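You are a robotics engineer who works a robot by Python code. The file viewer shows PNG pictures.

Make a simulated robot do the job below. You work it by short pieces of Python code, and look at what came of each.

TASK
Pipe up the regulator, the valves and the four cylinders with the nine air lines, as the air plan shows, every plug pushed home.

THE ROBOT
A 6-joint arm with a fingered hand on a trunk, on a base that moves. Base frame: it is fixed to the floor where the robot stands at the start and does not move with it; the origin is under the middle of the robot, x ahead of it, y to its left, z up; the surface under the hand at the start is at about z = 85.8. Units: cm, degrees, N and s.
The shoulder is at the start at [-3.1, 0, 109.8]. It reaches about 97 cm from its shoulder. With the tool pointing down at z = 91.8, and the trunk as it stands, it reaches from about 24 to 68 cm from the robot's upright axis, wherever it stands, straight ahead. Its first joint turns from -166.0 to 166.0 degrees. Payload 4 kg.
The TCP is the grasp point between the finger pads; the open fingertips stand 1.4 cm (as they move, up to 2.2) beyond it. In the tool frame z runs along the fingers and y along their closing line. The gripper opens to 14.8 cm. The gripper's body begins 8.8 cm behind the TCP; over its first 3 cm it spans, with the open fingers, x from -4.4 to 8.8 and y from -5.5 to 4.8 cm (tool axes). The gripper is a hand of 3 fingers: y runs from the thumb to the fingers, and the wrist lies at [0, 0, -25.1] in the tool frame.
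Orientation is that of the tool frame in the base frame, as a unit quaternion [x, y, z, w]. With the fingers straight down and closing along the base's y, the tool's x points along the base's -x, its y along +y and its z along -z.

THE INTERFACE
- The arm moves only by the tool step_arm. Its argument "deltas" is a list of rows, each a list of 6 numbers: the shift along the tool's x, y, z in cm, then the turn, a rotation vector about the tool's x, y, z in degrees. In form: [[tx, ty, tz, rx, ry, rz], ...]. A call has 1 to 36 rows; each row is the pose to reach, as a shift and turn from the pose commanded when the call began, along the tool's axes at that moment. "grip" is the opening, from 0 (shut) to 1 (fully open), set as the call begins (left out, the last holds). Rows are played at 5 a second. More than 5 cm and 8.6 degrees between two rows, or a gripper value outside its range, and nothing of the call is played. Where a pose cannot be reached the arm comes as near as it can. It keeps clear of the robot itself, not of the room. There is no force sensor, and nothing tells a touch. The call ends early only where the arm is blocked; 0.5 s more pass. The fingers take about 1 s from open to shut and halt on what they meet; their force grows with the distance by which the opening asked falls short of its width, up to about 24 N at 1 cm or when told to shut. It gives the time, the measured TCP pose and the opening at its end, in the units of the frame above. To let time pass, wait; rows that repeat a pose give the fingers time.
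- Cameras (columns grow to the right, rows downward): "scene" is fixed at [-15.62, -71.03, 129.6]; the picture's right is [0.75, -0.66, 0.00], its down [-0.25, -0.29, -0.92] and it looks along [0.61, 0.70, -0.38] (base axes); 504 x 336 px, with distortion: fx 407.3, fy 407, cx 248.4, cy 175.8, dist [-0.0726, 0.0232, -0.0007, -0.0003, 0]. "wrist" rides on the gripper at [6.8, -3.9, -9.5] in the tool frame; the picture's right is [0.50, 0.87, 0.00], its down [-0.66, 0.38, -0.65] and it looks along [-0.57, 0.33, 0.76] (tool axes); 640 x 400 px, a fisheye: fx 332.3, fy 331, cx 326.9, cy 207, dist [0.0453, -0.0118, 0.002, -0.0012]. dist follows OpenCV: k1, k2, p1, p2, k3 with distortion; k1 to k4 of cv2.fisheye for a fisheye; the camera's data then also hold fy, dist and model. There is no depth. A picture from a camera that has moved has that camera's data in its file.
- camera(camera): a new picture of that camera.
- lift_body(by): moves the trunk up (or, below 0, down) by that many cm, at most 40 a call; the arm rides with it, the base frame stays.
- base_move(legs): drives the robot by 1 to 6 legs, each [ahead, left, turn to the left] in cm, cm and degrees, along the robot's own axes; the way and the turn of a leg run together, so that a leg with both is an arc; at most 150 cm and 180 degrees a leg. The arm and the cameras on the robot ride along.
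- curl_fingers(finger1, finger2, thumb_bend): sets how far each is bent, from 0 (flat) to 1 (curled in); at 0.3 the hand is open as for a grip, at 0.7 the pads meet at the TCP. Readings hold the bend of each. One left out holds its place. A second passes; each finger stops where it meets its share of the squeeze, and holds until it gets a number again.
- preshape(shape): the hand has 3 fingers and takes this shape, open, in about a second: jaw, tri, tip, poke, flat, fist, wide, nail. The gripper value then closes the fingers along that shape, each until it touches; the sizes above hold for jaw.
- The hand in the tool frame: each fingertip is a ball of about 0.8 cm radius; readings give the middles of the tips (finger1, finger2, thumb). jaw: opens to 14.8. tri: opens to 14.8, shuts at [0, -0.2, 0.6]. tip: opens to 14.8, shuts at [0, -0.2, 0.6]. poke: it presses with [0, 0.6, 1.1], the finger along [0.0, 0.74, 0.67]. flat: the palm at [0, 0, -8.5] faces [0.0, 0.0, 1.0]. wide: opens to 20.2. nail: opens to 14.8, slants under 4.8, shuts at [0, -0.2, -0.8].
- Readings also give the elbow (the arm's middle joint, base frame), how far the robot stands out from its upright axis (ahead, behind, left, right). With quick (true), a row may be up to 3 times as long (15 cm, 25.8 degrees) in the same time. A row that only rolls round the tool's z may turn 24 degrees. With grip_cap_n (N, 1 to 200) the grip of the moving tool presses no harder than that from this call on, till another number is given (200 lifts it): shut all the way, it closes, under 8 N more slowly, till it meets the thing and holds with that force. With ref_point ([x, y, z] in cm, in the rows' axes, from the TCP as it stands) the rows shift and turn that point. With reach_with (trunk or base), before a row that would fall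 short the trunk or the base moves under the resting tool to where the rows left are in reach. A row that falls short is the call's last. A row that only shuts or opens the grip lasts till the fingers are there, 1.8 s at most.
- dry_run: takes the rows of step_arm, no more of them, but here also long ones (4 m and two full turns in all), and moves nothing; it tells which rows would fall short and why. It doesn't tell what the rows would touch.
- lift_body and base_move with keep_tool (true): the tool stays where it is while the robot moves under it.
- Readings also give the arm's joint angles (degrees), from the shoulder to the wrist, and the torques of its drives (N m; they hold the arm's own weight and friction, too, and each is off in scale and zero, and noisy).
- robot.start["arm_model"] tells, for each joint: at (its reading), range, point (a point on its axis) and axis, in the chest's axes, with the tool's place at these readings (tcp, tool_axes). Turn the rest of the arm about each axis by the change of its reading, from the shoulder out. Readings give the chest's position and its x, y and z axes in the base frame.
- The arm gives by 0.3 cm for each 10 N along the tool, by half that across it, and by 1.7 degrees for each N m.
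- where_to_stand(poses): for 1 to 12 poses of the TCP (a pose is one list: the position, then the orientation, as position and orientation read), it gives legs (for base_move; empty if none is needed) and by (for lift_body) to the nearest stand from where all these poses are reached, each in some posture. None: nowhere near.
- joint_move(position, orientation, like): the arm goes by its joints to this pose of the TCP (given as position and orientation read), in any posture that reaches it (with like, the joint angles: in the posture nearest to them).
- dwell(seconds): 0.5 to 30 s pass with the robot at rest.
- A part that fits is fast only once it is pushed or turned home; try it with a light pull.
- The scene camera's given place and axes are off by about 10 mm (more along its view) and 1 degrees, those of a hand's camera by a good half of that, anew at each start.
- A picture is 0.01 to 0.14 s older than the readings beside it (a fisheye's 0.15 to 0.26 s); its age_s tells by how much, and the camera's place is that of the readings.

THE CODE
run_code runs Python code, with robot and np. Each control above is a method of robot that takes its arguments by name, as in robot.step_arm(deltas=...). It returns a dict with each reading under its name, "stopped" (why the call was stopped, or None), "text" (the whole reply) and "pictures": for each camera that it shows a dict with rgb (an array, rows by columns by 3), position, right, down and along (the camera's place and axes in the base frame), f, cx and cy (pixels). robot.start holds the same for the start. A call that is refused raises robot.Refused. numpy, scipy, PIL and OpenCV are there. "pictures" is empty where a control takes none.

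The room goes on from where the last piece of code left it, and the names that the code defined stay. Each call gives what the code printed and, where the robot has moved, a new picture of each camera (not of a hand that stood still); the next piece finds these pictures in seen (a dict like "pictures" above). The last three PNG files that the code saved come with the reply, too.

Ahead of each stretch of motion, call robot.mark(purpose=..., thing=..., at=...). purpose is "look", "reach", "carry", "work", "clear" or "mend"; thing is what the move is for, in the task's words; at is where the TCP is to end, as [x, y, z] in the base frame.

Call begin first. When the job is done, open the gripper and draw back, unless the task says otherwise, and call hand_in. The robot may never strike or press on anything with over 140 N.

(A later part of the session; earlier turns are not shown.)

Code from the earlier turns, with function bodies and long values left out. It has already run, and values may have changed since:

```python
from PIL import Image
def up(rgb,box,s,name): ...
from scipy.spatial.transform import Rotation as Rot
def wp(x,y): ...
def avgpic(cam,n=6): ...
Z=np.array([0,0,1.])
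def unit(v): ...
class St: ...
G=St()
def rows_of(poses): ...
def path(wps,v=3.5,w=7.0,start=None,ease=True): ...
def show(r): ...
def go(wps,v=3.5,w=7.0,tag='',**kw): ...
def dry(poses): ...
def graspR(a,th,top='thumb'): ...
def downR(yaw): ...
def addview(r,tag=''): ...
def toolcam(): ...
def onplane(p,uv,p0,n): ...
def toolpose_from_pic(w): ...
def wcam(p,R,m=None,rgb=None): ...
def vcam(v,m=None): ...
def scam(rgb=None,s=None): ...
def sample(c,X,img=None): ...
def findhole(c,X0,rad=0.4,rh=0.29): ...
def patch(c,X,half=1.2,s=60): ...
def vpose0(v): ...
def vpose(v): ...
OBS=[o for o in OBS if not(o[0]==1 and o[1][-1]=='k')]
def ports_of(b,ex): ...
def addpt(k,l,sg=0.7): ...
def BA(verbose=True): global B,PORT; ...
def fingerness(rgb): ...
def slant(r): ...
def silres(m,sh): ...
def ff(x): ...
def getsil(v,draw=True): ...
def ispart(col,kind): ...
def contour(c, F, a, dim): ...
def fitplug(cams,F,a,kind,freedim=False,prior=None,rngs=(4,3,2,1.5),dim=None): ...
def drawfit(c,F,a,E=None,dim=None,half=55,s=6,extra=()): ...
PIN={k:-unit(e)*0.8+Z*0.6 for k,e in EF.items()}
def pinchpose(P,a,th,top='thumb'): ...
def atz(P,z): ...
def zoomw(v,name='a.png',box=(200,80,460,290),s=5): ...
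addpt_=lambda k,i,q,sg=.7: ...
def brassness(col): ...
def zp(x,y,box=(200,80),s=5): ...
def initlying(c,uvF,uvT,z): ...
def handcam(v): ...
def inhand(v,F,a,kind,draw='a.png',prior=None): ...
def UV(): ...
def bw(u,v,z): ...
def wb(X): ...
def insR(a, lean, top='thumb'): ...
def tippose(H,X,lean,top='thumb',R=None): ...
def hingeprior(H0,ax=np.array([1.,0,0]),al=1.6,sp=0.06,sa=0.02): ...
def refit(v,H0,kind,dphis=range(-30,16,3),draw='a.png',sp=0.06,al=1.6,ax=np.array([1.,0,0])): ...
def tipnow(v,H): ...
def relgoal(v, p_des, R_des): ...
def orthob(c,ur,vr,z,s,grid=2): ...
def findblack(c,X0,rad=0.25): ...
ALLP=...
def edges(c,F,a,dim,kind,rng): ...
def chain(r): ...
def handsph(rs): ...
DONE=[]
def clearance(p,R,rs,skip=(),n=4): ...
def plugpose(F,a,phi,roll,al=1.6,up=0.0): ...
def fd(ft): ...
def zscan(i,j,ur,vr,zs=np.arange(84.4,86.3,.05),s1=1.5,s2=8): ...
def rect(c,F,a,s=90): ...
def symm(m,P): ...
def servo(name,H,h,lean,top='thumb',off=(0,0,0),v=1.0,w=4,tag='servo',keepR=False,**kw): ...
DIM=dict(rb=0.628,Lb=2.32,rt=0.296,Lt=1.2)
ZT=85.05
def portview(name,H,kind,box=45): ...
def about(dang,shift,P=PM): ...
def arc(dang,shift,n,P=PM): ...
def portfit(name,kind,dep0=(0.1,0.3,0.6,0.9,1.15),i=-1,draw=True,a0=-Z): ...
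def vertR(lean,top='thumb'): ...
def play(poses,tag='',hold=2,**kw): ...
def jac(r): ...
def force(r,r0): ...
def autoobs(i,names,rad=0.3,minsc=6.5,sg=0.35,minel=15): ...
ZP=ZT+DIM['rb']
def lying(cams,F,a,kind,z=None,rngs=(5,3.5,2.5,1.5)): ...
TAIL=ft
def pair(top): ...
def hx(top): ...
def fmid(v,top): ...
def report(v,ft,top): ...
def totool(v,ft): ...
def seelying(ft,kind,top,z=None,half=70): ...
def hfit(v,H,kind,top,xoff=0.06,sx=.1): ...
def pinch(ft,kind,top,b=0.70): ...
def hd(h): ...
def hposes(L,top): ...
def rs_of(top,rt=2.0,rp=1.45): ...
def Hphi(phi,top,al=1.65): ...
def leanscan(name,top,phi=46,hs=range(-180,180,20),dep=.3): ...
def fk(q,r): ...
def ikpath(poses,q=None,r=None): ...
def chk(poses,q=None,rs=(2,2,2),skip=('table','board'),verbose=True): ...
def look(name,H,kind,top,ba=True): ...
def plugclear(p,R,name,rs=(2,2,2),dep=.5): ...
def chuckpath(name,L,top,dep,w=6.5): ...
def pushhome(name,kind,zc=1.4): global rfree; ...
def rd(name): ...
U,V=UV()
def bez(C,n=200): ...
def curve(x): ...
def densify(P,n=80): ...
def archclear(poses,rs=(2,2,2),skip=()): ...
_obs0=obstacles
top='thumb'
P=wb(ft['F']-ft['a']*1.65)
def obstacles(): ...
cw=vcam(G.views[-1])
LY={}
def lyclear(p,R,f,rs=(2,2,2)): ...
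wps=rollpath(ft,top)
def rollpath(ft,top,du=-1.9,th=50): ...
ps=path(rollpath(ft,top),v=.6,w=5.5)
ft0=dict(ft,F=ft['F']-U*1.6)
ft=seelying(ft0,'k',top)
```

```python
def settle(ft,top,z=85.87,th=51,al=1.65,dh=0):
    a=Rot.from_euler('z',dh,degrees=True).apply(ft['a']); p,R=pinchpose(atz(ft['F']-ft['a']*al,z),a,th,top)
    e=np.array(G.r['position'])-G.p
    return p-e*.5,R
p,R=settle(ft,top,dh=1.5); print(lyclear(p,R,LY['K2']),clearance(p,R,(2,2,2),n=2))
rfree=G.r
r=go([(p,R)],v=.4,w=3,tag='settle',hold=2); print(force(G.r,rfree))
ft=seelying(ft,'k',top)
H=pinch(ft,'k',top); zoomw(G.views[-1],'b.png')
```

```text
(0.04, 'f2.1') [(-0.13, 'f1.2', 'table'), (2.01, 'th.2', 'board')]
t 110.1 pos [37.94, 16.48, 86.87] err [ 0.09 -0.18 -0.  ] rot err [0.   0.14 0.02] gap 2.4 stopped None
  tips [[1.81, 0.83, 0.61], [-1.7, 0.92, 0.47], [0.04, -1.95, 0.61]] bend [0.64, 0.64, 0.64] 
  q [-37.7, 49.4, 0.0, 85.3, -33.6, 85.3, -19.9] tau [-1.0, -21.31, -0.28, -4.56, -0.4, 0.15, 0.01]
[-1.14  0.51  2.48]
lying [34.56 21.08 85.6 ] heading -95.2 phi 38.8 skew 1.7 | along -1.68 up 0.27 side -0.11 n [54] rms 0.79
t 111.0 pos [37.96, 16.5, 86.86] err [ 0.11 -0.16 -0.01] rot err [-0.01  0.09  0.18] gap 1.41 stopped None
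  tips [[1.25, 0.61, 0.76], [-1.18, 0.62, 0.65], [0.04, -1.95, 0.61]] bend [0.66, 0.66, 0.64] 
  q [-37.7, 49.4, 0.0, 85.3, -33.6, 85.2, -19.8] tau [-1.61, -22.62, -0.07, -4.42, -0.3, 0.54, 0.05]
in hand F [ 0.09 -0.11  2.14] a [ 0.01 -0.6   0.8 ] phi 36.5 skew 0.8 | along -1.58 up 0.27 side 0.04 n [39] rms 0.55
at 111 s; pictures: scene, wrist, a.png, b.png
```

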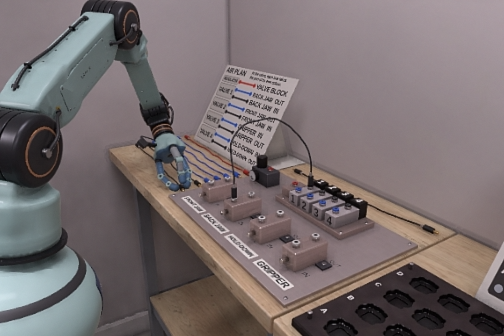

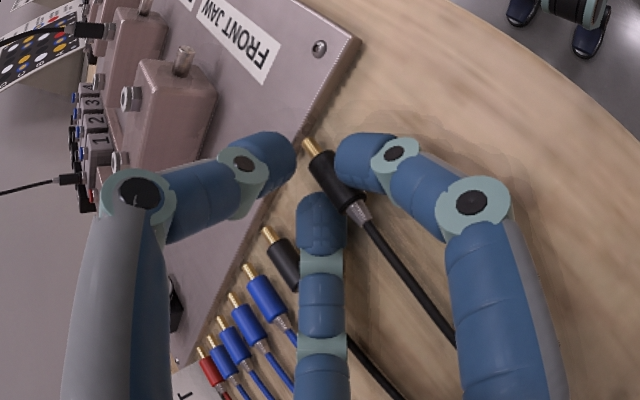

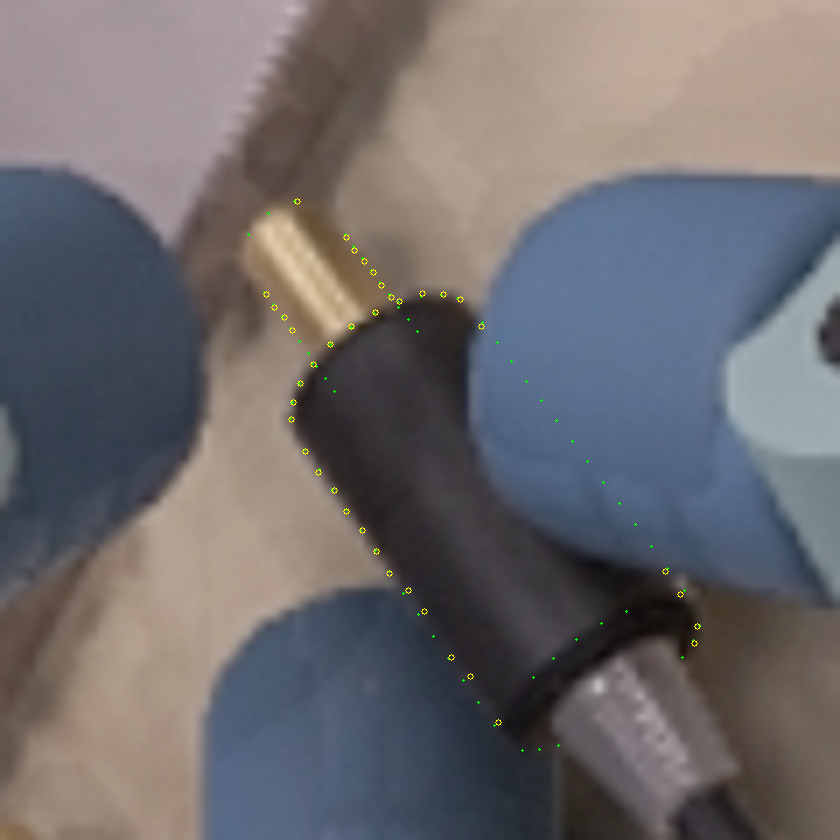

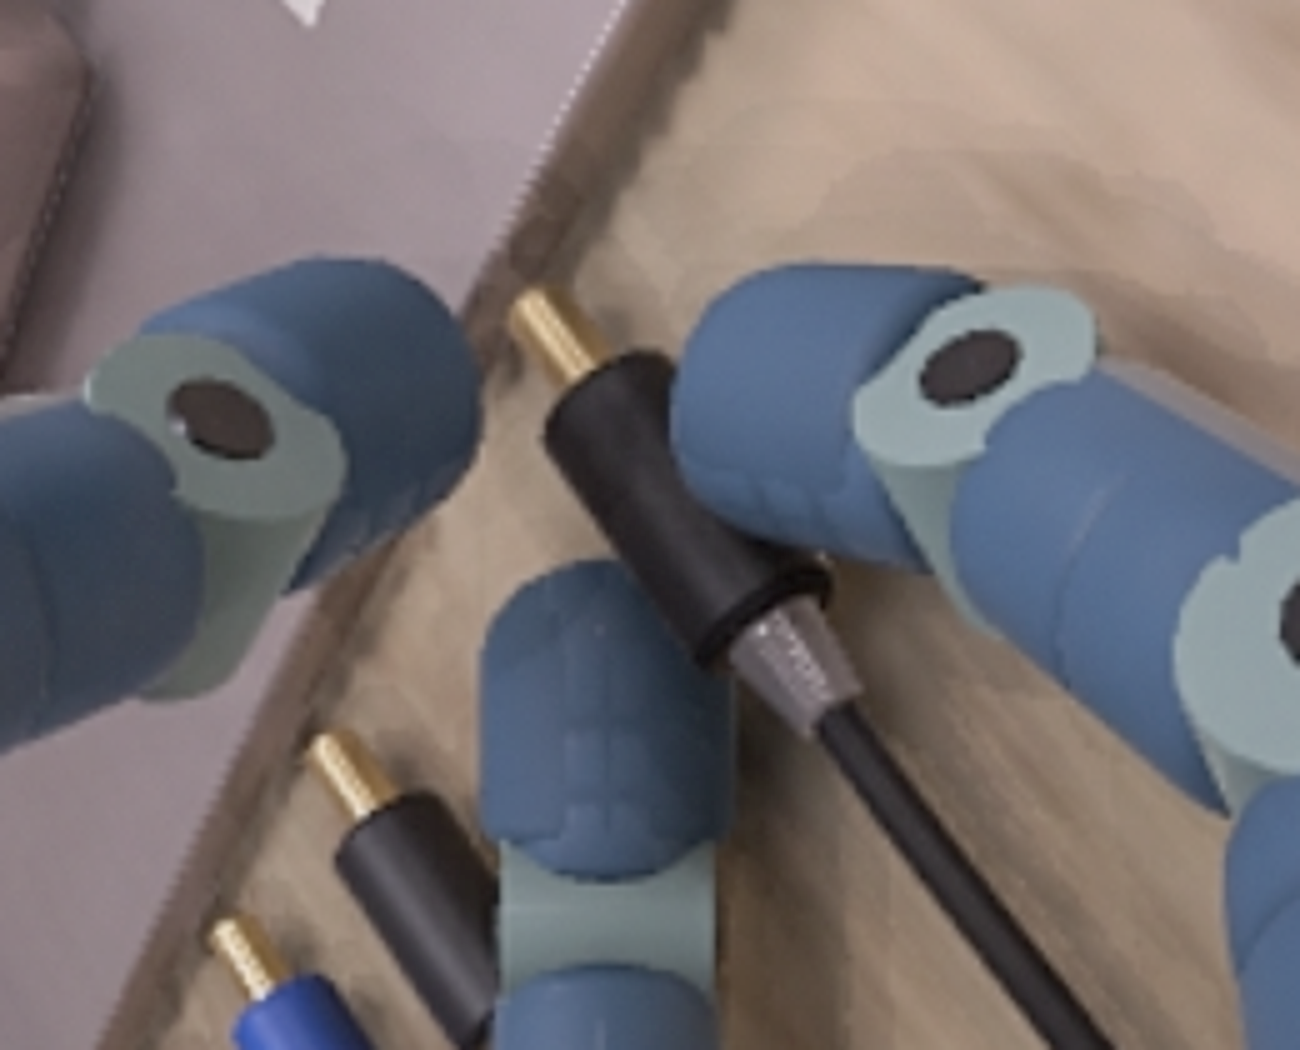

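```python
print({k:(wb(TAIL[k]) if k in('F','a') else None) for k in TAIL})
for i,v in enumerate(G.views):
    if i>=38: print(i,v['tag'],wb(v['p']))
for vv,z in [(22,85.87),(16.5,86.62),(9,86.62)]:
  for u in (30.5,31.5,32.5,34):
    out=[]
    for h in (70,80,90,100):
        p,R=pinchpose(bw(u,vv,z),hd(h),50,'f1'); c=clearance(p,R,(2,2,2),skip=('table','board') if z>86 else ('table',),n=1)[0]; out.append('%d: %.1f %s/%s'%(h,*c))
    print(vv,u,out)
```

```text
{'F': array([30.97, 34.39, 85.81]), 'a': array([-0.32,  0.95, -0.  ]), 'dim': None, 'sd': None, 'E': None, 'rms': None, 'n': None}
38 released [37.94 -2.21 92.35]
39 chuckpre [38.03 -0.46 93.94]
40 chuck [37.99 -0.47 93.9 ]
41 push [37.92 -0.31 93.41]
42 push [37.9  -0.37 93.28]
43 push [37.91 -0.49 92.73]
44 push [37.95 -0.44 92.66]
45 pull [37.95 -0.44 92.9 ]
46 open [37.98 -0.45 92.89]
47 up [ 34.98   2.59 103.08]
48 pre [31.77 32.26 89.24]
49 d [31.57 33.02 87.01]
50 pinch [31.52 33.02 86.9 ]
51 carry [50.97 -1.9  99.9 ]
52 hover v1k [56.22 -5.56 95.4 ]
53 servo [56.56 -5.4  94.05]
54 in [56.39 -5.53 93.88]
55 in [56.43 -5.46 93.79]
56 in [56.45 -5.54 93.57]
57 upright [57.   -4.16 93.82]
58 push [57.08 -4.23 92.78]
59 press [57.09 -4.22 92.73]
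60 pull [57.01 -4.15 92.84]
61 pull [57.04 -4.21 93.08]
62 rise [ 56.49  -2.27 108.45]
63 hover K4 [36.21 22.21 88.5 ]
64 roll [34.32 22.73 87.11]
65 settle [34.69 22.53 86.87]
66 pinch [34.7  22.56 86.86]
22 30.5 ['70: -0.8 f2.1/board', '80: -0.5 f2.1/board', '90: -0.4 f2.1/board', '100: -0.1 f2.1/board']
22 31.5 ['70: -0.8 f2.1/board', '80: -0.5 f2.1/board', '90: -0.4 f2.1/board', '100: -0.1 th.1/board']
22 32.5 ['70: -0.8 f2.1/board', '80: -0.5 f2.1/board', '90: -0.4 f2.1/board', '100: -0.5 th.1/board']
22 34 ['70: -0.8 f2.1/board', '80: -0.5 f2.1/board', '90: -0.4 th.1/board', '100: -0.5 th.1/board']
16.5 30.5 ['70: 0.0 f2.0/FJrod', '80: -0.9 f2.0/FJrod', '90: -0.6 f2.0/FJrod', '100: -0.6 f2.0/FJ']
16.5 31.5 ['70: -1.0 f2.0/FJrod', '80: -1.1 f2.0/FJrod', '90: -0.9 f2.0/FJ', '100: -1.5 f2.0/FJ']
16.5 32.5 ['70: -1.1 f2.0/FJrod', '80: -1.1 f2.0/FJrod', '90: -1.9 f2.0/FJ', '100: -1.7 f2.0/FJ']
16.5 34 ['70: -1.6 f2.0/FJ', '80: -2.5 f2.0/FJ', '90: -2.0 f2.0/FJ', '100: -1.7 f2.0/FJ']
9 30.5 ['70: 2.0 f2.0/BJrod', '80: 1.8 f2.0/BJ', '90: 1.1 f2.0/BJ', '100: 0.7 palm/P_BJin']
9 31.5 ['70: 1.3 f1.2/FJrod', '80: 0.9 f2.0/BJ', '90: 0.3 f2.0/BJ', '100: -0.2 palm/P_BJin']
9 32.5 ['70: 0.4 f1.2/FJrod', '80: 0.1 f2.0/BJ', '90: -0.0 f2.0/BJ', '100: -1.2 palm/P_BJin']
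9 34 ['70: -0.3 f1.2/FJrod', '80: -0.5 f2.0/BJ', '90: -1.2 palm/P_BJin', '100: -1.5 palm/P_BJin']
at 111 s; pictures: none, as the robot has not moved
```

```python
for th in (50,44):
  for h in (80,90,100):
    print('theta',th,'heading',h,'   u=',(30.5,31.5,32.5,33.5))
    for vv in (13,11,9,7,5):
        out=[]
        for u in (30.5,31.5,32.5,33.5):
            p,R=pinchpose(bw(u,vv,86.62),hd(h),th,'f1'); c=clearance(p,R,(2,2,2),skip=('table','board'),n=1)[0]; out.append('%4.1f %-14s'%(c[0],c[1]+'/'+c[2]))
        print('  v',vv,*out)
v=G.views[47]; up(v['s']['rgb'],(100,100,300,240),6,'a.png')
print({k:G.r[k] for k in G.r if k not in ('text','pictures')})
```

```text
theta 50 heading 80    u= (30.5, 31.5, 32.5, 33.5)
  v 13 -0.2 f2.1/FJrod     -0.6 f2.1/FJrod     -0.6 f2.1/FJ        -1.4 f2.1/FJ       
  v 11  0.8 f2.2/FJrod      0.2 f2.2/FJrod     -0.2 f2.1/FJ        -0.9 f2.2/FJ       
  v 9  1.8 f2.0/BJ         0.9 f2.0/BJ         0.1 f2.0/BJ        -0.5 f2.0/BJ       
  v 7  0.3 f2.0/BJrod     -0.0 f2.0/BJ        -0.9 f2.0/BJ        -1.6 f2.0/BJ       
  v 5 -0.9 f2.0/BJrod     -1.1 f2.0/BJrod     -1.1 f2.0/BJrod     -2.0 f2.0/BJ       
theta 50 heading 90    u= (30.5, 31.5, 32.5, 33.5)
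  v 13 -0.8 f2.1/FJrod     -0.9 f2.1/FJrod     -1.3 f2.1/FJ        -2.0 f2.1/FJ       
  v 11  0.3 f2.2/FJrod     -0.1 f2.2/FJrod     -0.6 f2.1/FJ        -1.3 f2.1/FJ       
  v 9  1.1 f2.0/BJ         0.3 f2.0/BJ        -0.0 f2.0/BJ        -0.7 palm/P_BJin   
  v 7  0.4 f2.0/BJ        -0.6 f2.0/BJ        -1.2 f2.0/BJ        -1.2 f2.0/BJ       
  v 5 -0.8 f2.0/BJrod     -0.9 f2.0/BJ        -1.9 f2.0/BJ        -2.3 f2.0/BJ       
theta 50 heading 100    u= (30.5, 31.5, 32.5, 33.5)
  v 13 -1.2 f2.1/FJrod     -1.5 f2.0/FJ        -2.0 f2.1/FJ        -2.7 f2.1/FJ       
  v 11 -0.2 f2.1/FJrod     -0.5 f2.1/FJ        -1.3 f2.1/FJ        -1.9 f2.1/FJ       
  v 9  0.7 palm/P_BJin    -0.2 palm/P_BJin    -1.2 palm/P_BJin    -1.7 palm/P_BJin   
  v 7 -0.2 f2.0/BJ        -0.7 f2.0/BJ        -1.1 palm/P_BJin    -1.6 f2.0/P_BJin   
  v 5 -0.6 f2.0/BJ        -1.5 f2.0/BJ        -1.7 f2.0/BJ        -1.7 f2.0/BJ       
theta 44 heading 80    u= (30.5, 31.5, 32.5, 33.5)
  v 13 -0.2 f2.1/FJrod     -0.8 f2.1/FJrod     -0.8 f2.1/FJrod     -1.5 f2.1/FJ       
  v 11  0.8 f2.2/FJrod      0.1 f2.2/FJrod     -0.2 f2.1/FJ        -0.9 f2.2/FJ       
  v 9  1.9 f2.0/BJ         1.1 f2.0/BJ         0.6 f1.2/FJrod     -0.3 f1.2/FJrod    
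  v 7  0.8 f2.0/BJrod     -0.0 f2.0/BJ        -0.8 f2.0/BJ        -1.1 f2.0/BJ       
  v 5 -0.6 f2.0/BJrod     -0.7 f2.0/BJrod     -1.1 f2.0/BJ        -2.1 f2.0/BJ       
theta 44 heading 90    u= (30.5, 31.5, 32.5, 33.5)
  v 13 -0.8 f2.1/FJrod     -1.2 f2.1/FJrod     -1.4 f2.1/FJ        -2.1 f2.1/FJ       
  v 11  0.3 f2.2/FJrod     -0.2 f2.2/FJrod     -0.7 f2.1/FJ        -1.3 f2.1/FJ       
  v 9  1.5 f2.0/BJ         0.9 f2.0/BJ         0.5 palm/P_BJin    -0.3 palm/P_BJin   
  v 7  0.4 f2.0/BJ        -0.5 f2.0/BJ        -0.9 f2.0/BJ        -0.9 f2.0/BJ       
  v 5 -0.4 f2.0/BJrod     -0.9 f2.0/BJ        -1.9 f2.0/BJ        -2.1 f2.0/BJ       
theta 44 heading 100    u= (30.5, 31.5, 32.5, 33.5)
  v 13 -1.3 f2.1/FJrod     -1.6 f2.0/FJ        -2.1 f2.1/FJ        -2.7 f2.1/FJ       
  v 11 -0.3 f2.1/FJrod     -0.6 f2.1/FJ        -1.3 f2.1/FJ        -1.9 f2.1/FJ       
  v 9  1.1 palm/P_BJin     0.2 palm/P_BJin    -0.5 palm/P_BJin    -0.6 palm/P_BJin   
  v 7  0.1 f2.0/BJ        -0.1 f2.0/BJ        -0.9 palm/P_BJin    -1.9 palm/P_BJin   
  v 5 -0.6 f2.0/BJ        -1.3 f2.0/BJ        -1.3 f2.0/BJ        -1.4 f2.0/P_BJin   
{'stopped': None, 'time_s': 111.0, 'position': [37.96, 16.5, 86.86], 'orientation': [0.101, 0.897, -0.428, -0.049], 'finger_gap': 1.41, 'shape': 'fingers', 'bend': [0.66, 0.66, 0.64], 'fingertips': [[1.25, 0.61, 0.76], [-1.18, 0.62, 0.65], [0.04, -1.95, 0.61]], 'joint angles': [-37.7, 49.4, 0.0, 85.3, -33.6, 85.2, -19.8], 'joint torques': [-1.61, -22.62, -0.07, -4.42, -0.3, 0.54, 0.05], 'elbow': [24.21, 18.87, 127.42], 'trunk travel left (down, up)': [-25.0, 6.7], 'robot x, y, heading': [0.38, -0.42, -0.1], 'stands out': [48.2, 29.3, 42.1, 26.0], 'chest position': [-6.05, -0.02, 110.26], 'chest axes': [[0.9881, 0.0, -0.1541], [0.0, 1.0, 0.0], [0.1541, 0.0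, 0.9881]]}
at 111 s; pictures: a.png
```

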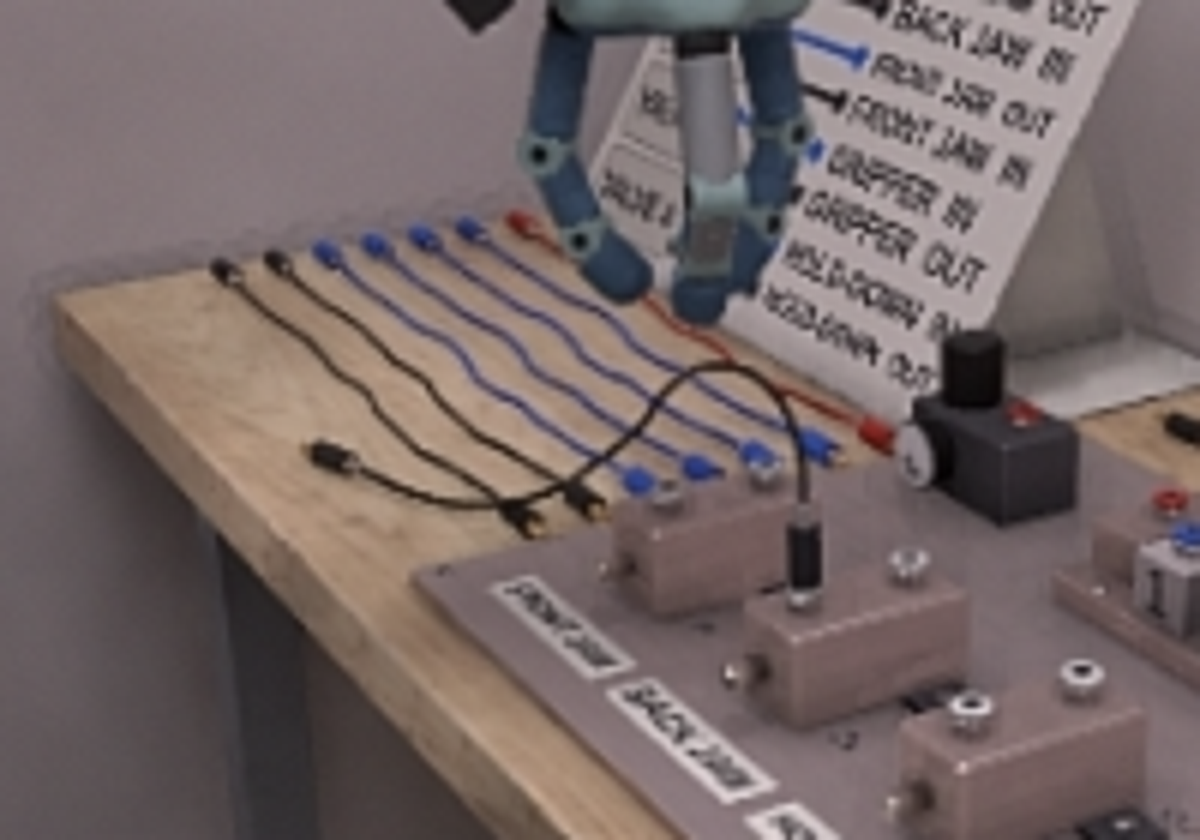

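```python
wps=hposes([(34.2,22,89,-94,50),(31.8,15,93.5,-95,45),(30,4,95.5,-92,42),(29.8,-9,96,-90,38),(30,-20,96,-90,32)],top)
ps=path(wps,v=2.6,w=6); Q=chk(ps,rs=rs_of(top)); print(archclear(ps,rs_of(top))); print(dry(ps))
leanscan('GRout',top,phi=42,hs=range(-130,0,20))
```

```text
rows 20 end q [ 22.   5.   0. 135. -52.  37. -58.] min margin [126.  71.  99.  10. 111.  29. 114.] min q6 37 max step 5 err 0.00 clear ((4.41, 'f2.2', 'FJ'), 5)
[(3.4, 'f2.0', 'K1', 12)]
every row is in reach
fingertips at the last pose, as now bent (base frame): [[24.9, -24.8, 95.9], [27.4, -25.1, 96.0], [25.9, -27.0, 97.5]]
-130 [(1.01, 'th.2', 'GR'), (1.89, 'th.2', 'c_GRin')] | chuck [(1.61, 'f1.2', 'GR')]
-110 [(1.05, 'th.2', 'GR'), (2.83, 'th.2', 'c_GRin')] | chuck [(1.61, 'f1.2', 'GR')]
-90 [(1.07, 'th.2', 'GR'), (2.98, 'f1.2', 'c_GRin')] | chuck [(1.61, 'f1.2', 'GR')]
-70 [(1.05, 'th.2', 'GR'), (3.1, 'f1.2', 'c_GRin')] | chuck [(1.58, 'f1.2', 'c_GRin')]
-50 [(1.04, 'th.2', 'GR'), (3.34, 'f1.2', 'c_GRin')] | chuck [(1.58, 'f1.2', 'c_GRin')]
-30 [(1.15, 'th.2', 'GR'), (3.67, 'f1.2', 'c_GRin')] | chuck [(1.61, 'f1.2', 'GR')]
-10 [(1.26, 'th.2', 'GR'), (4.04, 'f1.2', 'c_GRin')] | chuck [(1.61, 'f1.2', 'GR')]
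at 111 s; pictures: scene, wrist
```

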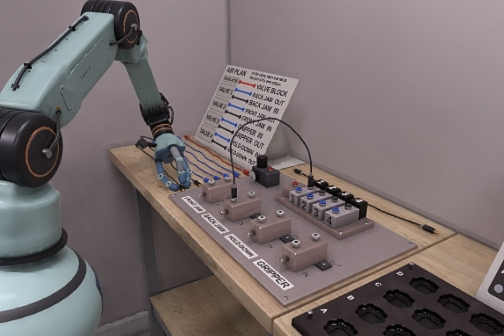

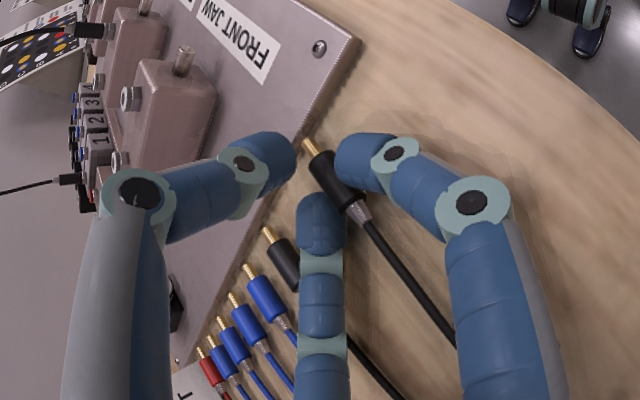

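```python
wps=hposes([(34.2,22,89,-94,50),(31.8,15,93.5,-95,45),(30.1,4,95.5,-92,42),(30,-6,96,-90,38),(30.1,-15,96,-90,34)],top)
robot.mark(purpose='carry',thing='black air line to GRIPPER OUT',at=tippose(H,PORT['GRout']+Z*1.3,hd(-80),top)[0].tolist())
r=go(wps,v=2.6,w=6,tag='carry',hold=2)
H=hfit(G.views[-1],H,'k',top)
def sorth(ur,vr,z,s=20,name='b.png',n=6):
    rgb=np.mean([robot.camera(camera='scene')['pictures']['scene']['rgb'] for _ in range(n)],0).astype(np.uint8)
    c=scam(rgb); Image.fromarray(orthob(c,ur,vr,z,s)).save(name); return c
cs=sorth((24,48),(-8,50),86.0,22); up(cs['rgb'],(100,100,340,280),5,'c.png')
```

```text
t 115.1 pos [27.02, -20.2, 96.83] err [-0.13 -0.1  -0.11] rot err [ 0.04  0.02 -0.2 ] gap 1.53 stopped None
  tips [[1.28, 0.88, 0.8], [-1.18, 0.62, 0.65], [0.04, -1.95, 0.61]] bend [0.66, 0.66, 0.64] 
  q [11.6, 4.4, 0.0, 136.2, -51.9, 42.6, -48.9] tau [0.02, -10.89, -0.39, -4.42, -0.45, 0.39, 0.02]
in hand F [ 0.16 -0.16  1.99] a [ 0.05 -0.67  0.74] phi 41.9 skew 2.6 | along -1.55 up 0.16 side 0.04 n [47] rms 0.47
at 116 s; pictures: scene, wrist, b.png, c.png
```

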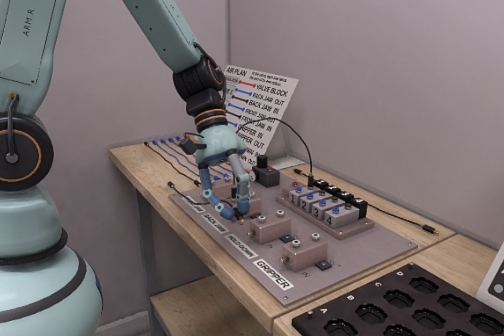

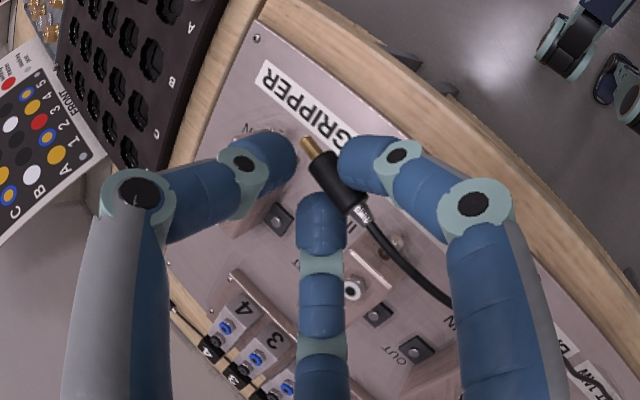

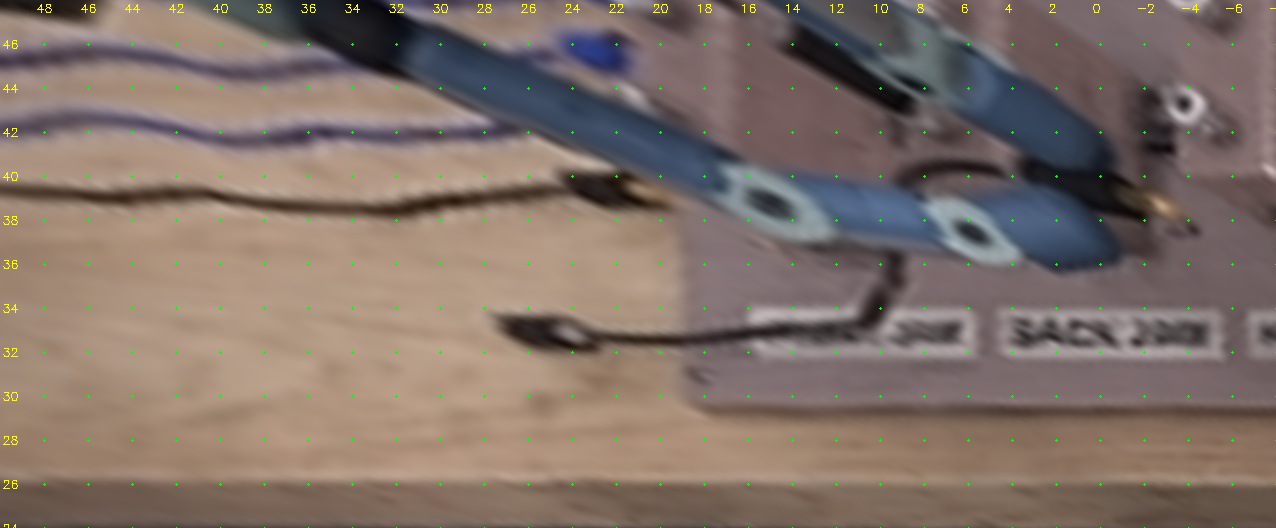

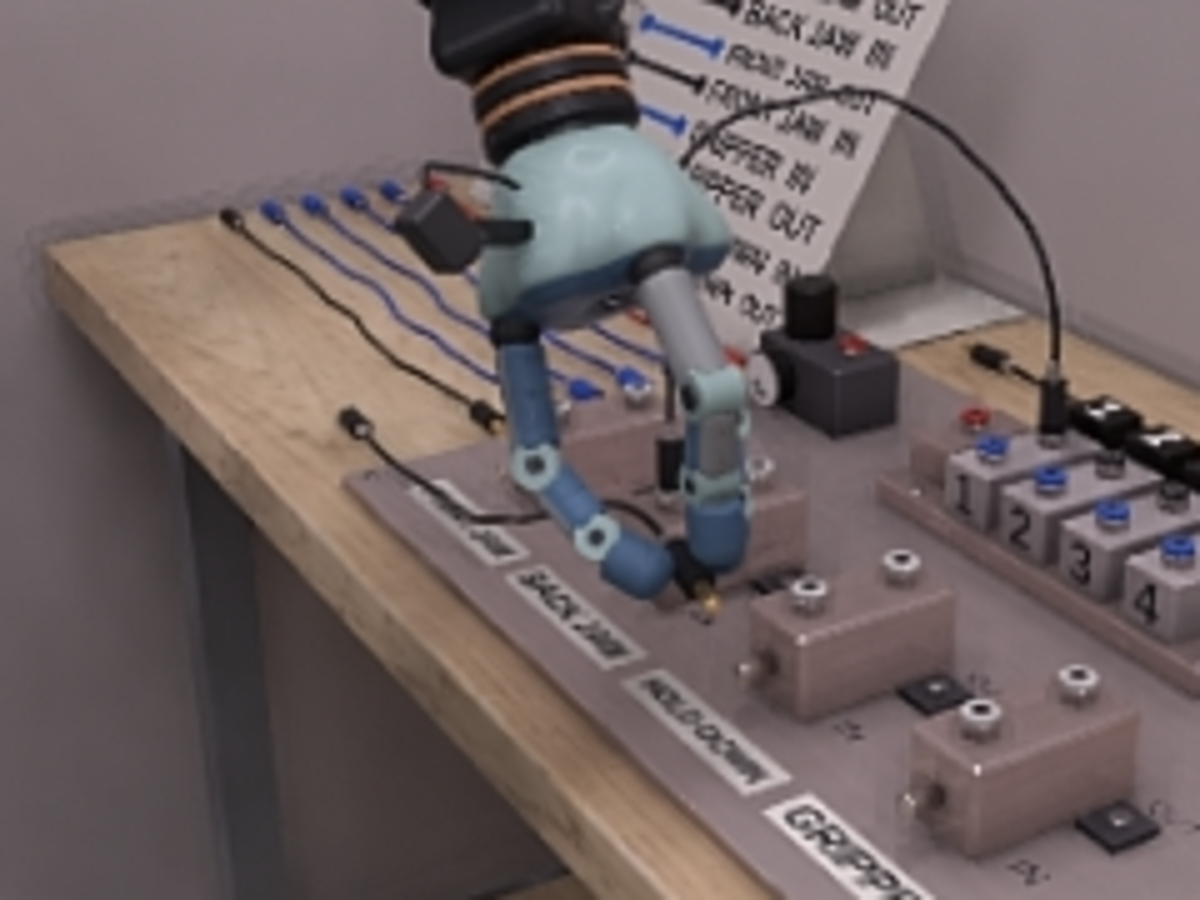

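```python
wps=hposes([(27.6,-19,98,-95,34),(26.8,-25,99,-98,32)],top)
ps=path(wps,v=2.0,w=6); Q=chk(ps,rs=rs_of(top)); t_=dry(ps); print(t_)
if t_.startswith('every'):
    r=play(ps,tag='carry',hold=2)
    H=hfit(G.views[-1],H,'k',top); cs=sorth((24,48),(-14,36),86.3,24); up(cs['rgb'],(100,100,340,280),5,'c.png')
```

```text
rows 7 end q [ 32.   1.   0. 133. -45.  39. -67.] min margin [132.  84.  99.  10. 113.  72. 105.] min q6 39 max step 4 err 0.02 clear ((7.49, 'f2.1', 'HD'), 0)
every row is in reach
fingertips at the last pose, as now bent (base frame): [[21.0, -28.8, 98.8], [23.3, -29.7, 99.0], [21.5, -31.4, 100.5]]
t 118.3 pos [22.17, -29.46, 100.03] err [-0.01 -0.02  0.1 ] rot err [0.05 0.01 0.05] gap 1.38 stopped None
  tips [[0.86, 0.76, 0.7], [-0.96, 0.62, 0.62], [0.04, -1.95, 0.61]] bend [0.68, 0.68, 0.64] 
  q [31.8, 1.4, 0.0, 133.4, -45.4, 38.6, -67.3] tau [1.45, -9.83, -0.17, -5.53, -0.5, 0.1, 0.06]
in hand F [0.07 0.01 1.54] a [ 0.05 -0.78  0.62] phi 51.4 skew 2.6 | along -1.09 up 0.26 side 0.07 n [1] rms 0.00
at 118 s; pictures: scene, wrist, b.png, c.png
```

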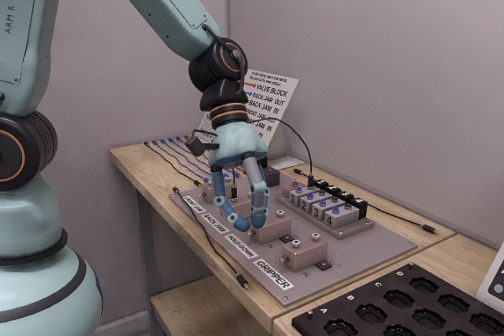

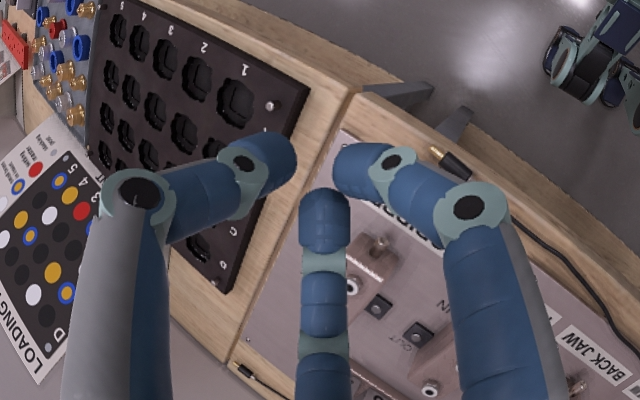

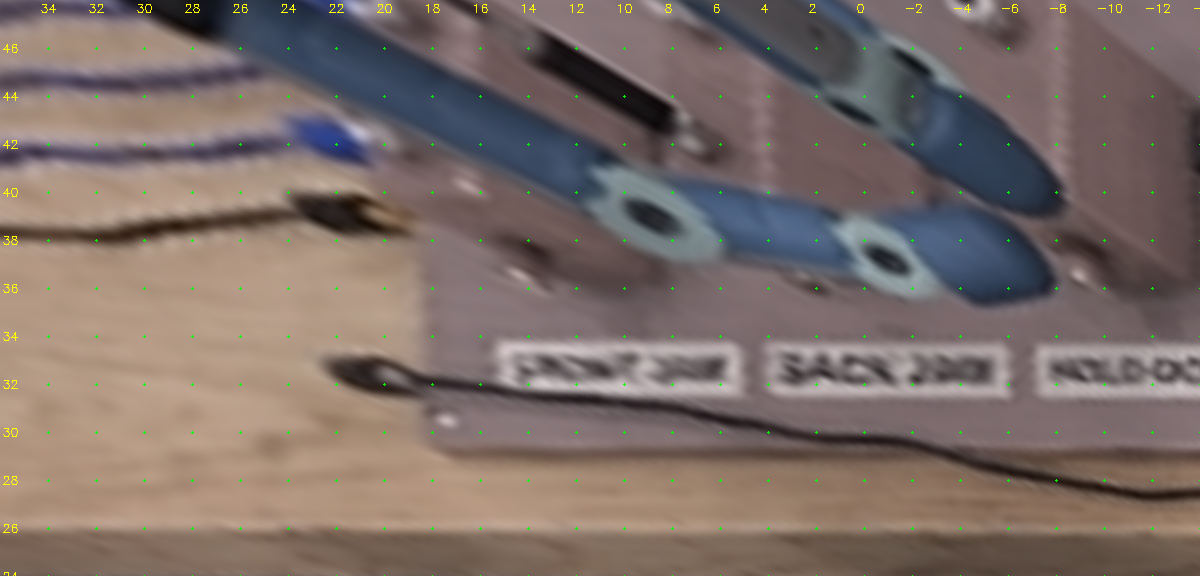

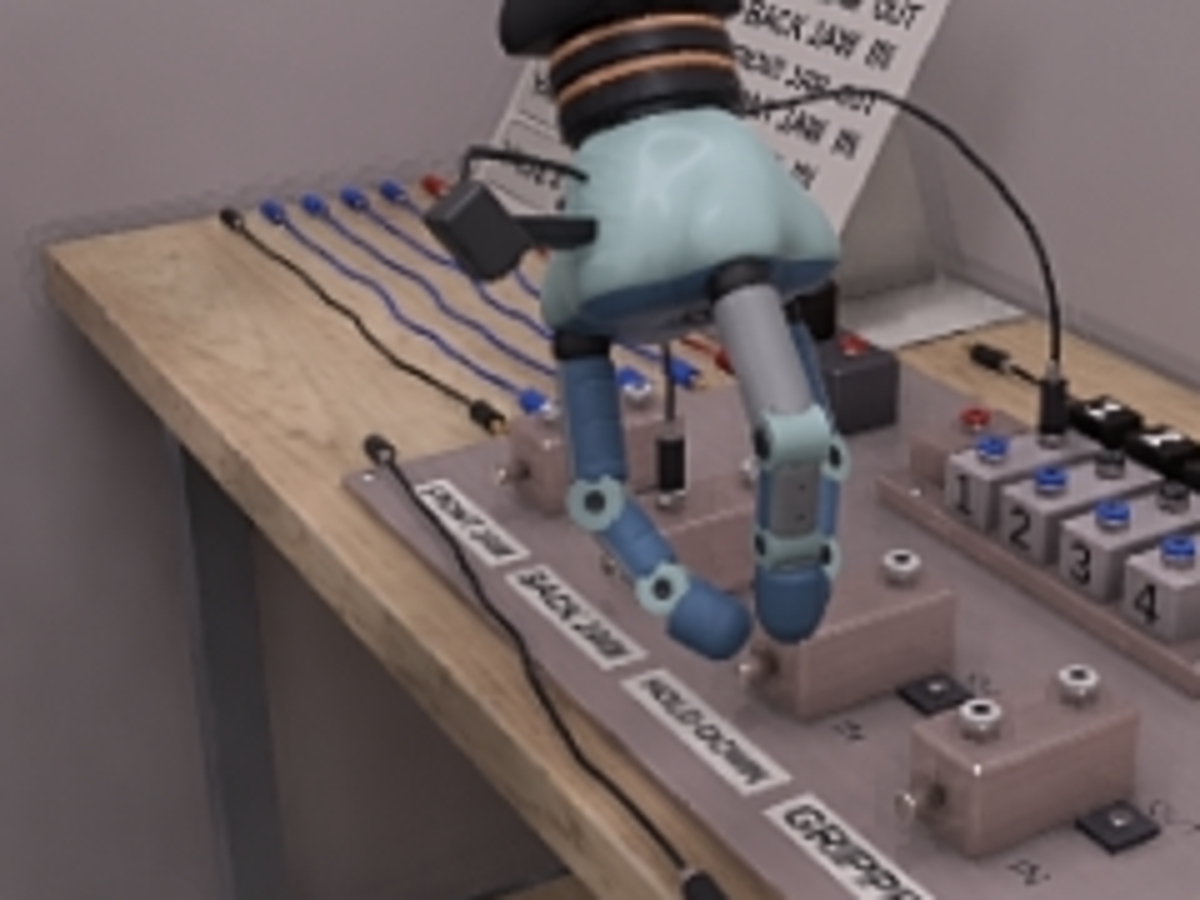

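```python
i=len(G.views)-1; t=autoobs(i,[k for k in ALLP if k not in DONE],.3,minel=15); BA(False); U,V=UV(); print([o[1] for o in OBS if o[0]==i])
v=G.views[-1]; cw=vcam(v); cs=scam(cs['rgb'])
F0,a0=initlying(cw,(443,158),(432,149),ZP); fr=lying([cw],F0,a0,'k'); print(wb(fr['F']),wb(fr['a']),fr['n'],fr['rms'])
Image.fromarray(drawfit(cw,fr['F'],fr['a'],fr['E'][0],None,70,7)).save('a.png')
Image.fromarray(orthob(cw,(22,36),(-34,-6),ZT,45,grid=1)).save('b.png')
Image.fromarray(orthob(cs,(22,36),(-34,-6),ZT,45,grid=1)).save('c.png')
fs=lying([cs],fr['F'],fr['a'],'k'); print('scene',wb(fs['F']),wb(fs['a']),fs['n'],fs['rms'])
```

```text
[]
[ 27.11 -22.61  85.7 ] [-0.11 -0.99  0.01] [32] 0.3413304367022272
scene [ 27.12 -22.76  85.68] [-0.11 -0.99  0.  ] [34] 0.16734316619189543
at 118 s; pictures: a.png, b.png, c.png
```

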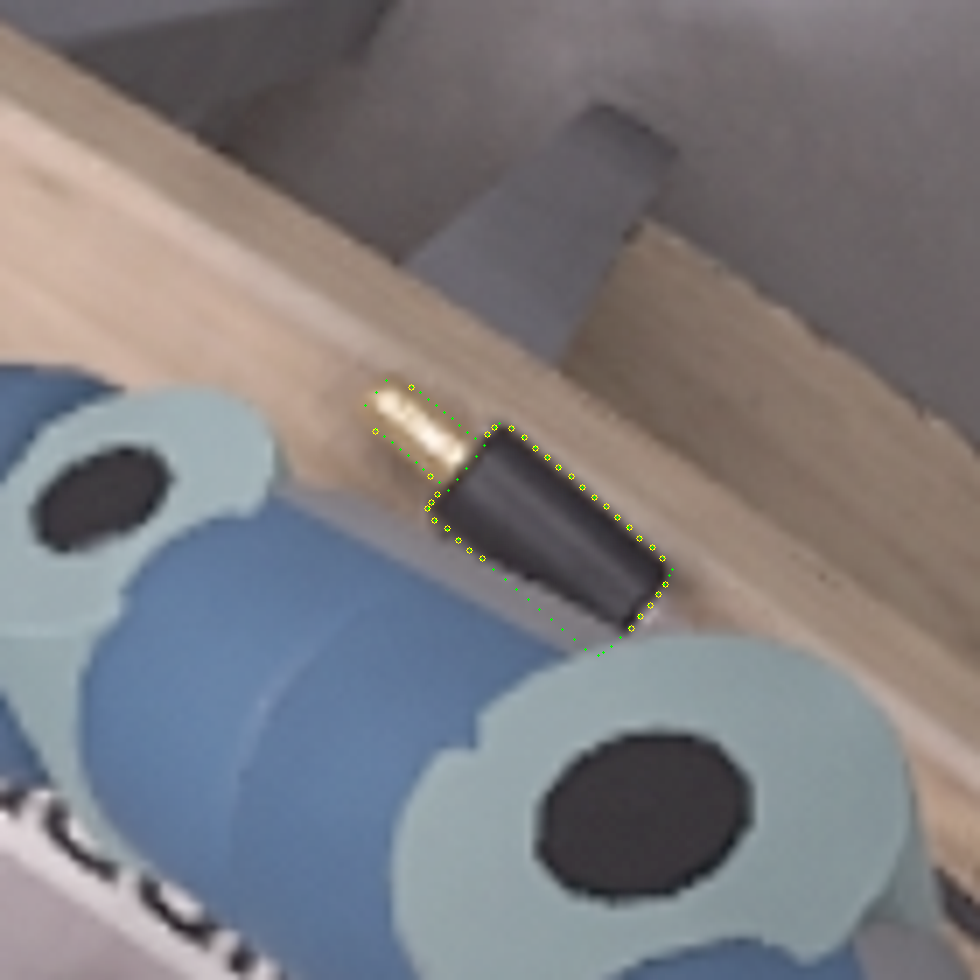

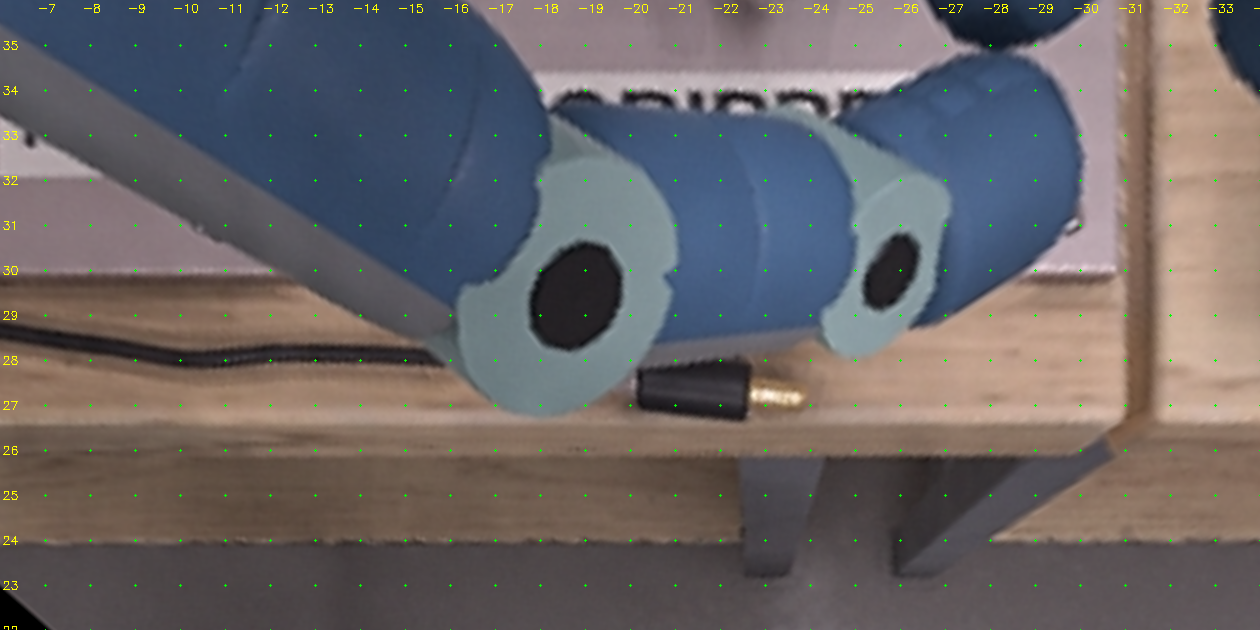

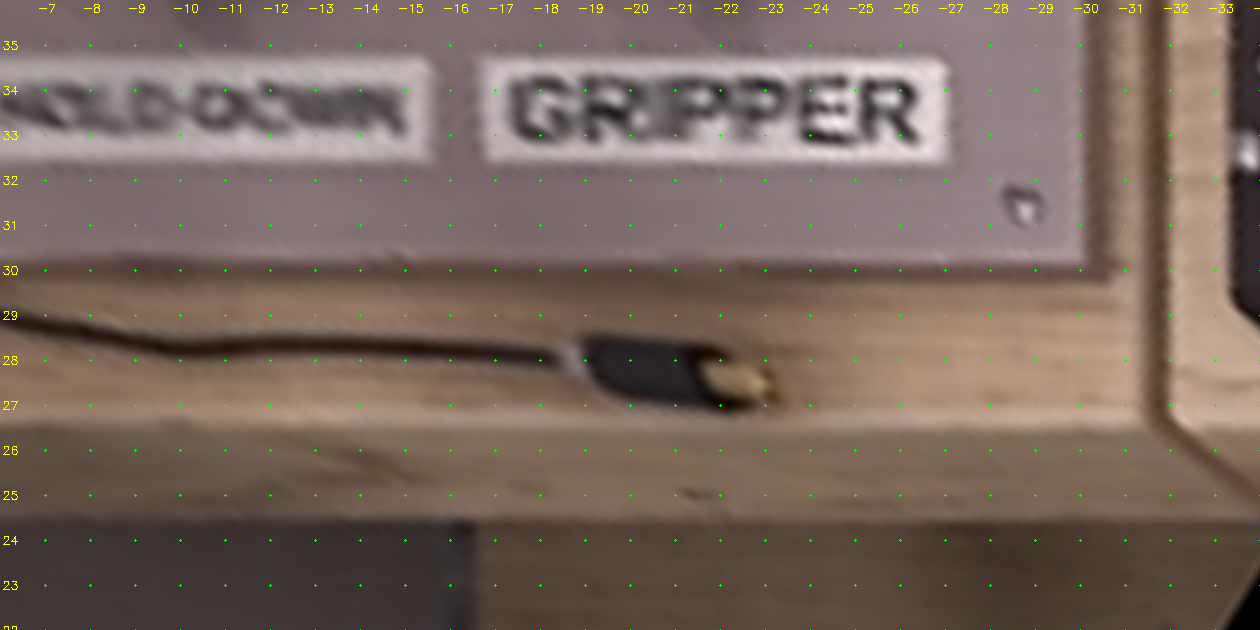

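```python
def rpinch(P,a,th,top,rho):
    a=unit([a[0],a[1],0]); R=Rot.from_rotvec(a*np.radians(rho))*graspR(a,th,top)
    return np.asarray(P,float)-R.apply(PIN[top]),R
Pp=fr['F']-fr['a']*1.65; print(wb(Pp))
# board front edge and table edge from the wrist picture
for q in [(300,283),(1050,277)]: print('board foot',36-q[1]/45,-6-q[0]/45)
def clr2(p,R,rs):
    d={c[2]:c for c in clearance(p,R,rs,n=40)}; return '%5.2f %s | %5.2f %s'%(d['board'][0],d['board'][1],d['table'][0],d['table'][1])
for rho in (0,8,12,16,20):
    for dz in (0.19,0.3):
        p,R=rpinch(atz(Pp,85.68+dz),fr['a'],51,'thumb',rho)
        print(rho,dz,'wrist u %.1f'%wb(p+R.apply([0,0,-25]))[0],'open',clr2(p,R,(1.9,1.9,1.9)),'  shut',clr2(p,R,(1.42,1.42,1.9)),ikpath([(p,R)])[0].round(0))
```

```text
[ 27.29 -20.97  85.68]
board foot 29.711111111111112 -12.666666666666668
board foot 29.844444444444445 -29.333333333333332
0 0.19 wrist u 29.4 open -0.84 f2.2 | -0.10 f2.2   shut -0.66 f2.2 |  0.09 f2.2 [ 11.  30.   0. 138. -82.  50.  -6.   0.]
0 0.3 wrist u 29.4 open -0.73 f2.2 |  0.01 f2.2   shut -0.55 f2.2 |  0.20 f2.2 [ 11.  29.   0. 138. -81.  50.  -6.   0.]
8 0.19 wrist u 27.1 open -0.54 f2.2 |  0.13 f2.2   shut -0.35 f2.2 |  0.09 f1.2 [ 11.  29.   0. 141. -91.  50.  10.   0.]
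8 0.3 wrist u 27.1 open -0.44 f2.2 |  0.24 f2.2   shut -0.25 f2.2 |  0.18 f1.2 [ 11.  29.   0. 142. -91.  50.   9.   0.]
12 0.19 wrist u 26.0 open -0.41 f2.2 |  0.12 f1.2   shut -0.22 f2.2 |  0.01 f1.2 [ 11.  29.   0. 143. -95.  50.  17.   0.]
12 0.3 wrist u 26.0 open -0.31 f2.2 |  0.17 f1.2   shut -0.12 f2.2 |  0.10 f1.2 [ 11.  29.   0. 143. -95.  50.  17.   0.]
16 0.19 wrist u 24.9 open -0.27 f2.2 |  0.04 f1.2   shut -0.08 f2.2 | -0.06 f1.2 [  10.   30.    0.  145. -100.   52.   25.    0.]
16 0.3 wrist u 24.9 open -0.17 f2.2 |  0.09 f1.2   shut  0.02 f2.2 |  0.02 f1.2 [  10.   30.    0.  145. -100.   52.   25.    0.]
20 0.19 wrist u 23.8 open -0.13 f2.2 | -0.03 f1.2   shut  0.05 f2.2 | -0.14 f1.2 [  10.   30.    0.  147. -104.   53.   33.    0.]
20 0.3 wrist u 23.8 open -0.03 f2.2 |  0.00 f1.2   shut  0.15 f2.2 | -0.06 f1.2 [  10.   30.    0.  147. -104.   53.   33.    0.]
at 118 s; pictures: none, as the robot has not moved
```

```python
def obstacles():
    bx=[b for b in _obs0() if b[0] not in('table','board')]+[('table',[26.6,-32,80],[73,66,85.0]),('board',[29.68,-30.3,84],[63.3,19.2,85.8])]
    for j in range(8): bx.append(('sign',[57+j*1.2,20,85],[69,63,85+(j+1)*3.1]))
    return bx
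for th in (51,46):
  for h in (-96,-102):
    for rho in (12,15):
        p,R=rpinch(atz(Pp,85.68+.25),hd(h),th,'thumb',rho)
        print(th,h,rho,'open',clr2(p,R,(1.9,1.9,1.9)),'  shut',clr2(p,R,(1.42,1.42,1.9)),ikpath([(p,R)])[0].round(0),clearance(p,R,(1.9,)*3,('table','board'),1))
p,R=rpinch(atz(Pp,85.93),hd(-97),48,'thumb',14)
ps=path([(p+Z*3.5,R),(p,R)]); print(dry(ps))
print([ (g,) for g in ()], [(round(v['r']['finger_gap'],2),np.round(np.linalg.norm(v['tips'][:,:2],axis=1),2).tolist()) for v in G.views[62:65]])
```

```text
51 -96 12 open -0.29 f2.2 |  0.15 f1.2   shut -0.13 f2.2 |  0.06 f1.2 [ 11.  29.   0. 144. -96.  50.  17.   0.] [(3.62, 'f2.0', 'HDrod')]
51 -96 15 open -0.17 f2.2 |  0.09 f1.2   shut -0.01 f2.2 |  0.00 f1.2 [ 11.  30.   0. 145. -99.  51.  23.   0.] [(3.75, 'f2.1', 'GRrod')]
51 -102 12 open -0.29 f2.2 |  0.12 f1.2   shut -0.14 f2.2 |  0.05 f1.2 [ 11.  30.   0. 140. -87.  50.  13.   0.] [(3.43, 'f2.1', 'GRrod')]
51 -102 15 open -0.18 f2.2 |  0.06 f1.2   shut -0.02 f2.2 | -0.01 f1.2 [ 10.  30.   0. 141. -90.  51.  19.   0.] [(3.45, 'f2.1', 'GRrod')]
46 -96 12 open -0.22 f2.2 |  0.15 f1.2   shut -0.03 f2.2 |  0.06 f1.2 [ 14.  26.   0. 145. -99.  45.  16.   0.] [(3.73, 'f2.1', 'GRrod')]
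46 -96 15 open -0.12 f2.2 |  0.09 f1.2   shut  0.09 f2.2 | -0.00 f1.2 [  14.   26.    0.  146. -104.   46.   23.    0.] [(3.77, 'f2.1', 'GRrod')]
46 -102 12 open -0.23 f2.2 |  0.12 f1.2   shut -0.04 f2.2 |  0.05 f1.2 [ 13.  26.   0. 142. -90.  45.  12.   0.] [(3.43, 'f2.1', 'GRrod')]
46 -102 15 open -0.14 f2.2 |  0.06 f1.2   shut  0.06 f2.2 | -0.01 f1.2 [ 13.  27.   0. 143. -94.  46.  19.   0.] [(3.47, 'f2.1', 'GRrod')]
every row is in reach
fingertips at the last pose, as now bent (base frame): [[22.5, -25.1, 85.7], [24.2, -25.6, 86.3], [22.4, -26.9, 87.9]]
[] [(2.56, [1.98, 2.11, 1.95]), (2.37, [1.98, 2.0, 1.95]), (2.37, [1.98, 2.0, 1.95])]
at 118 s; pictures: scene, wrist
```

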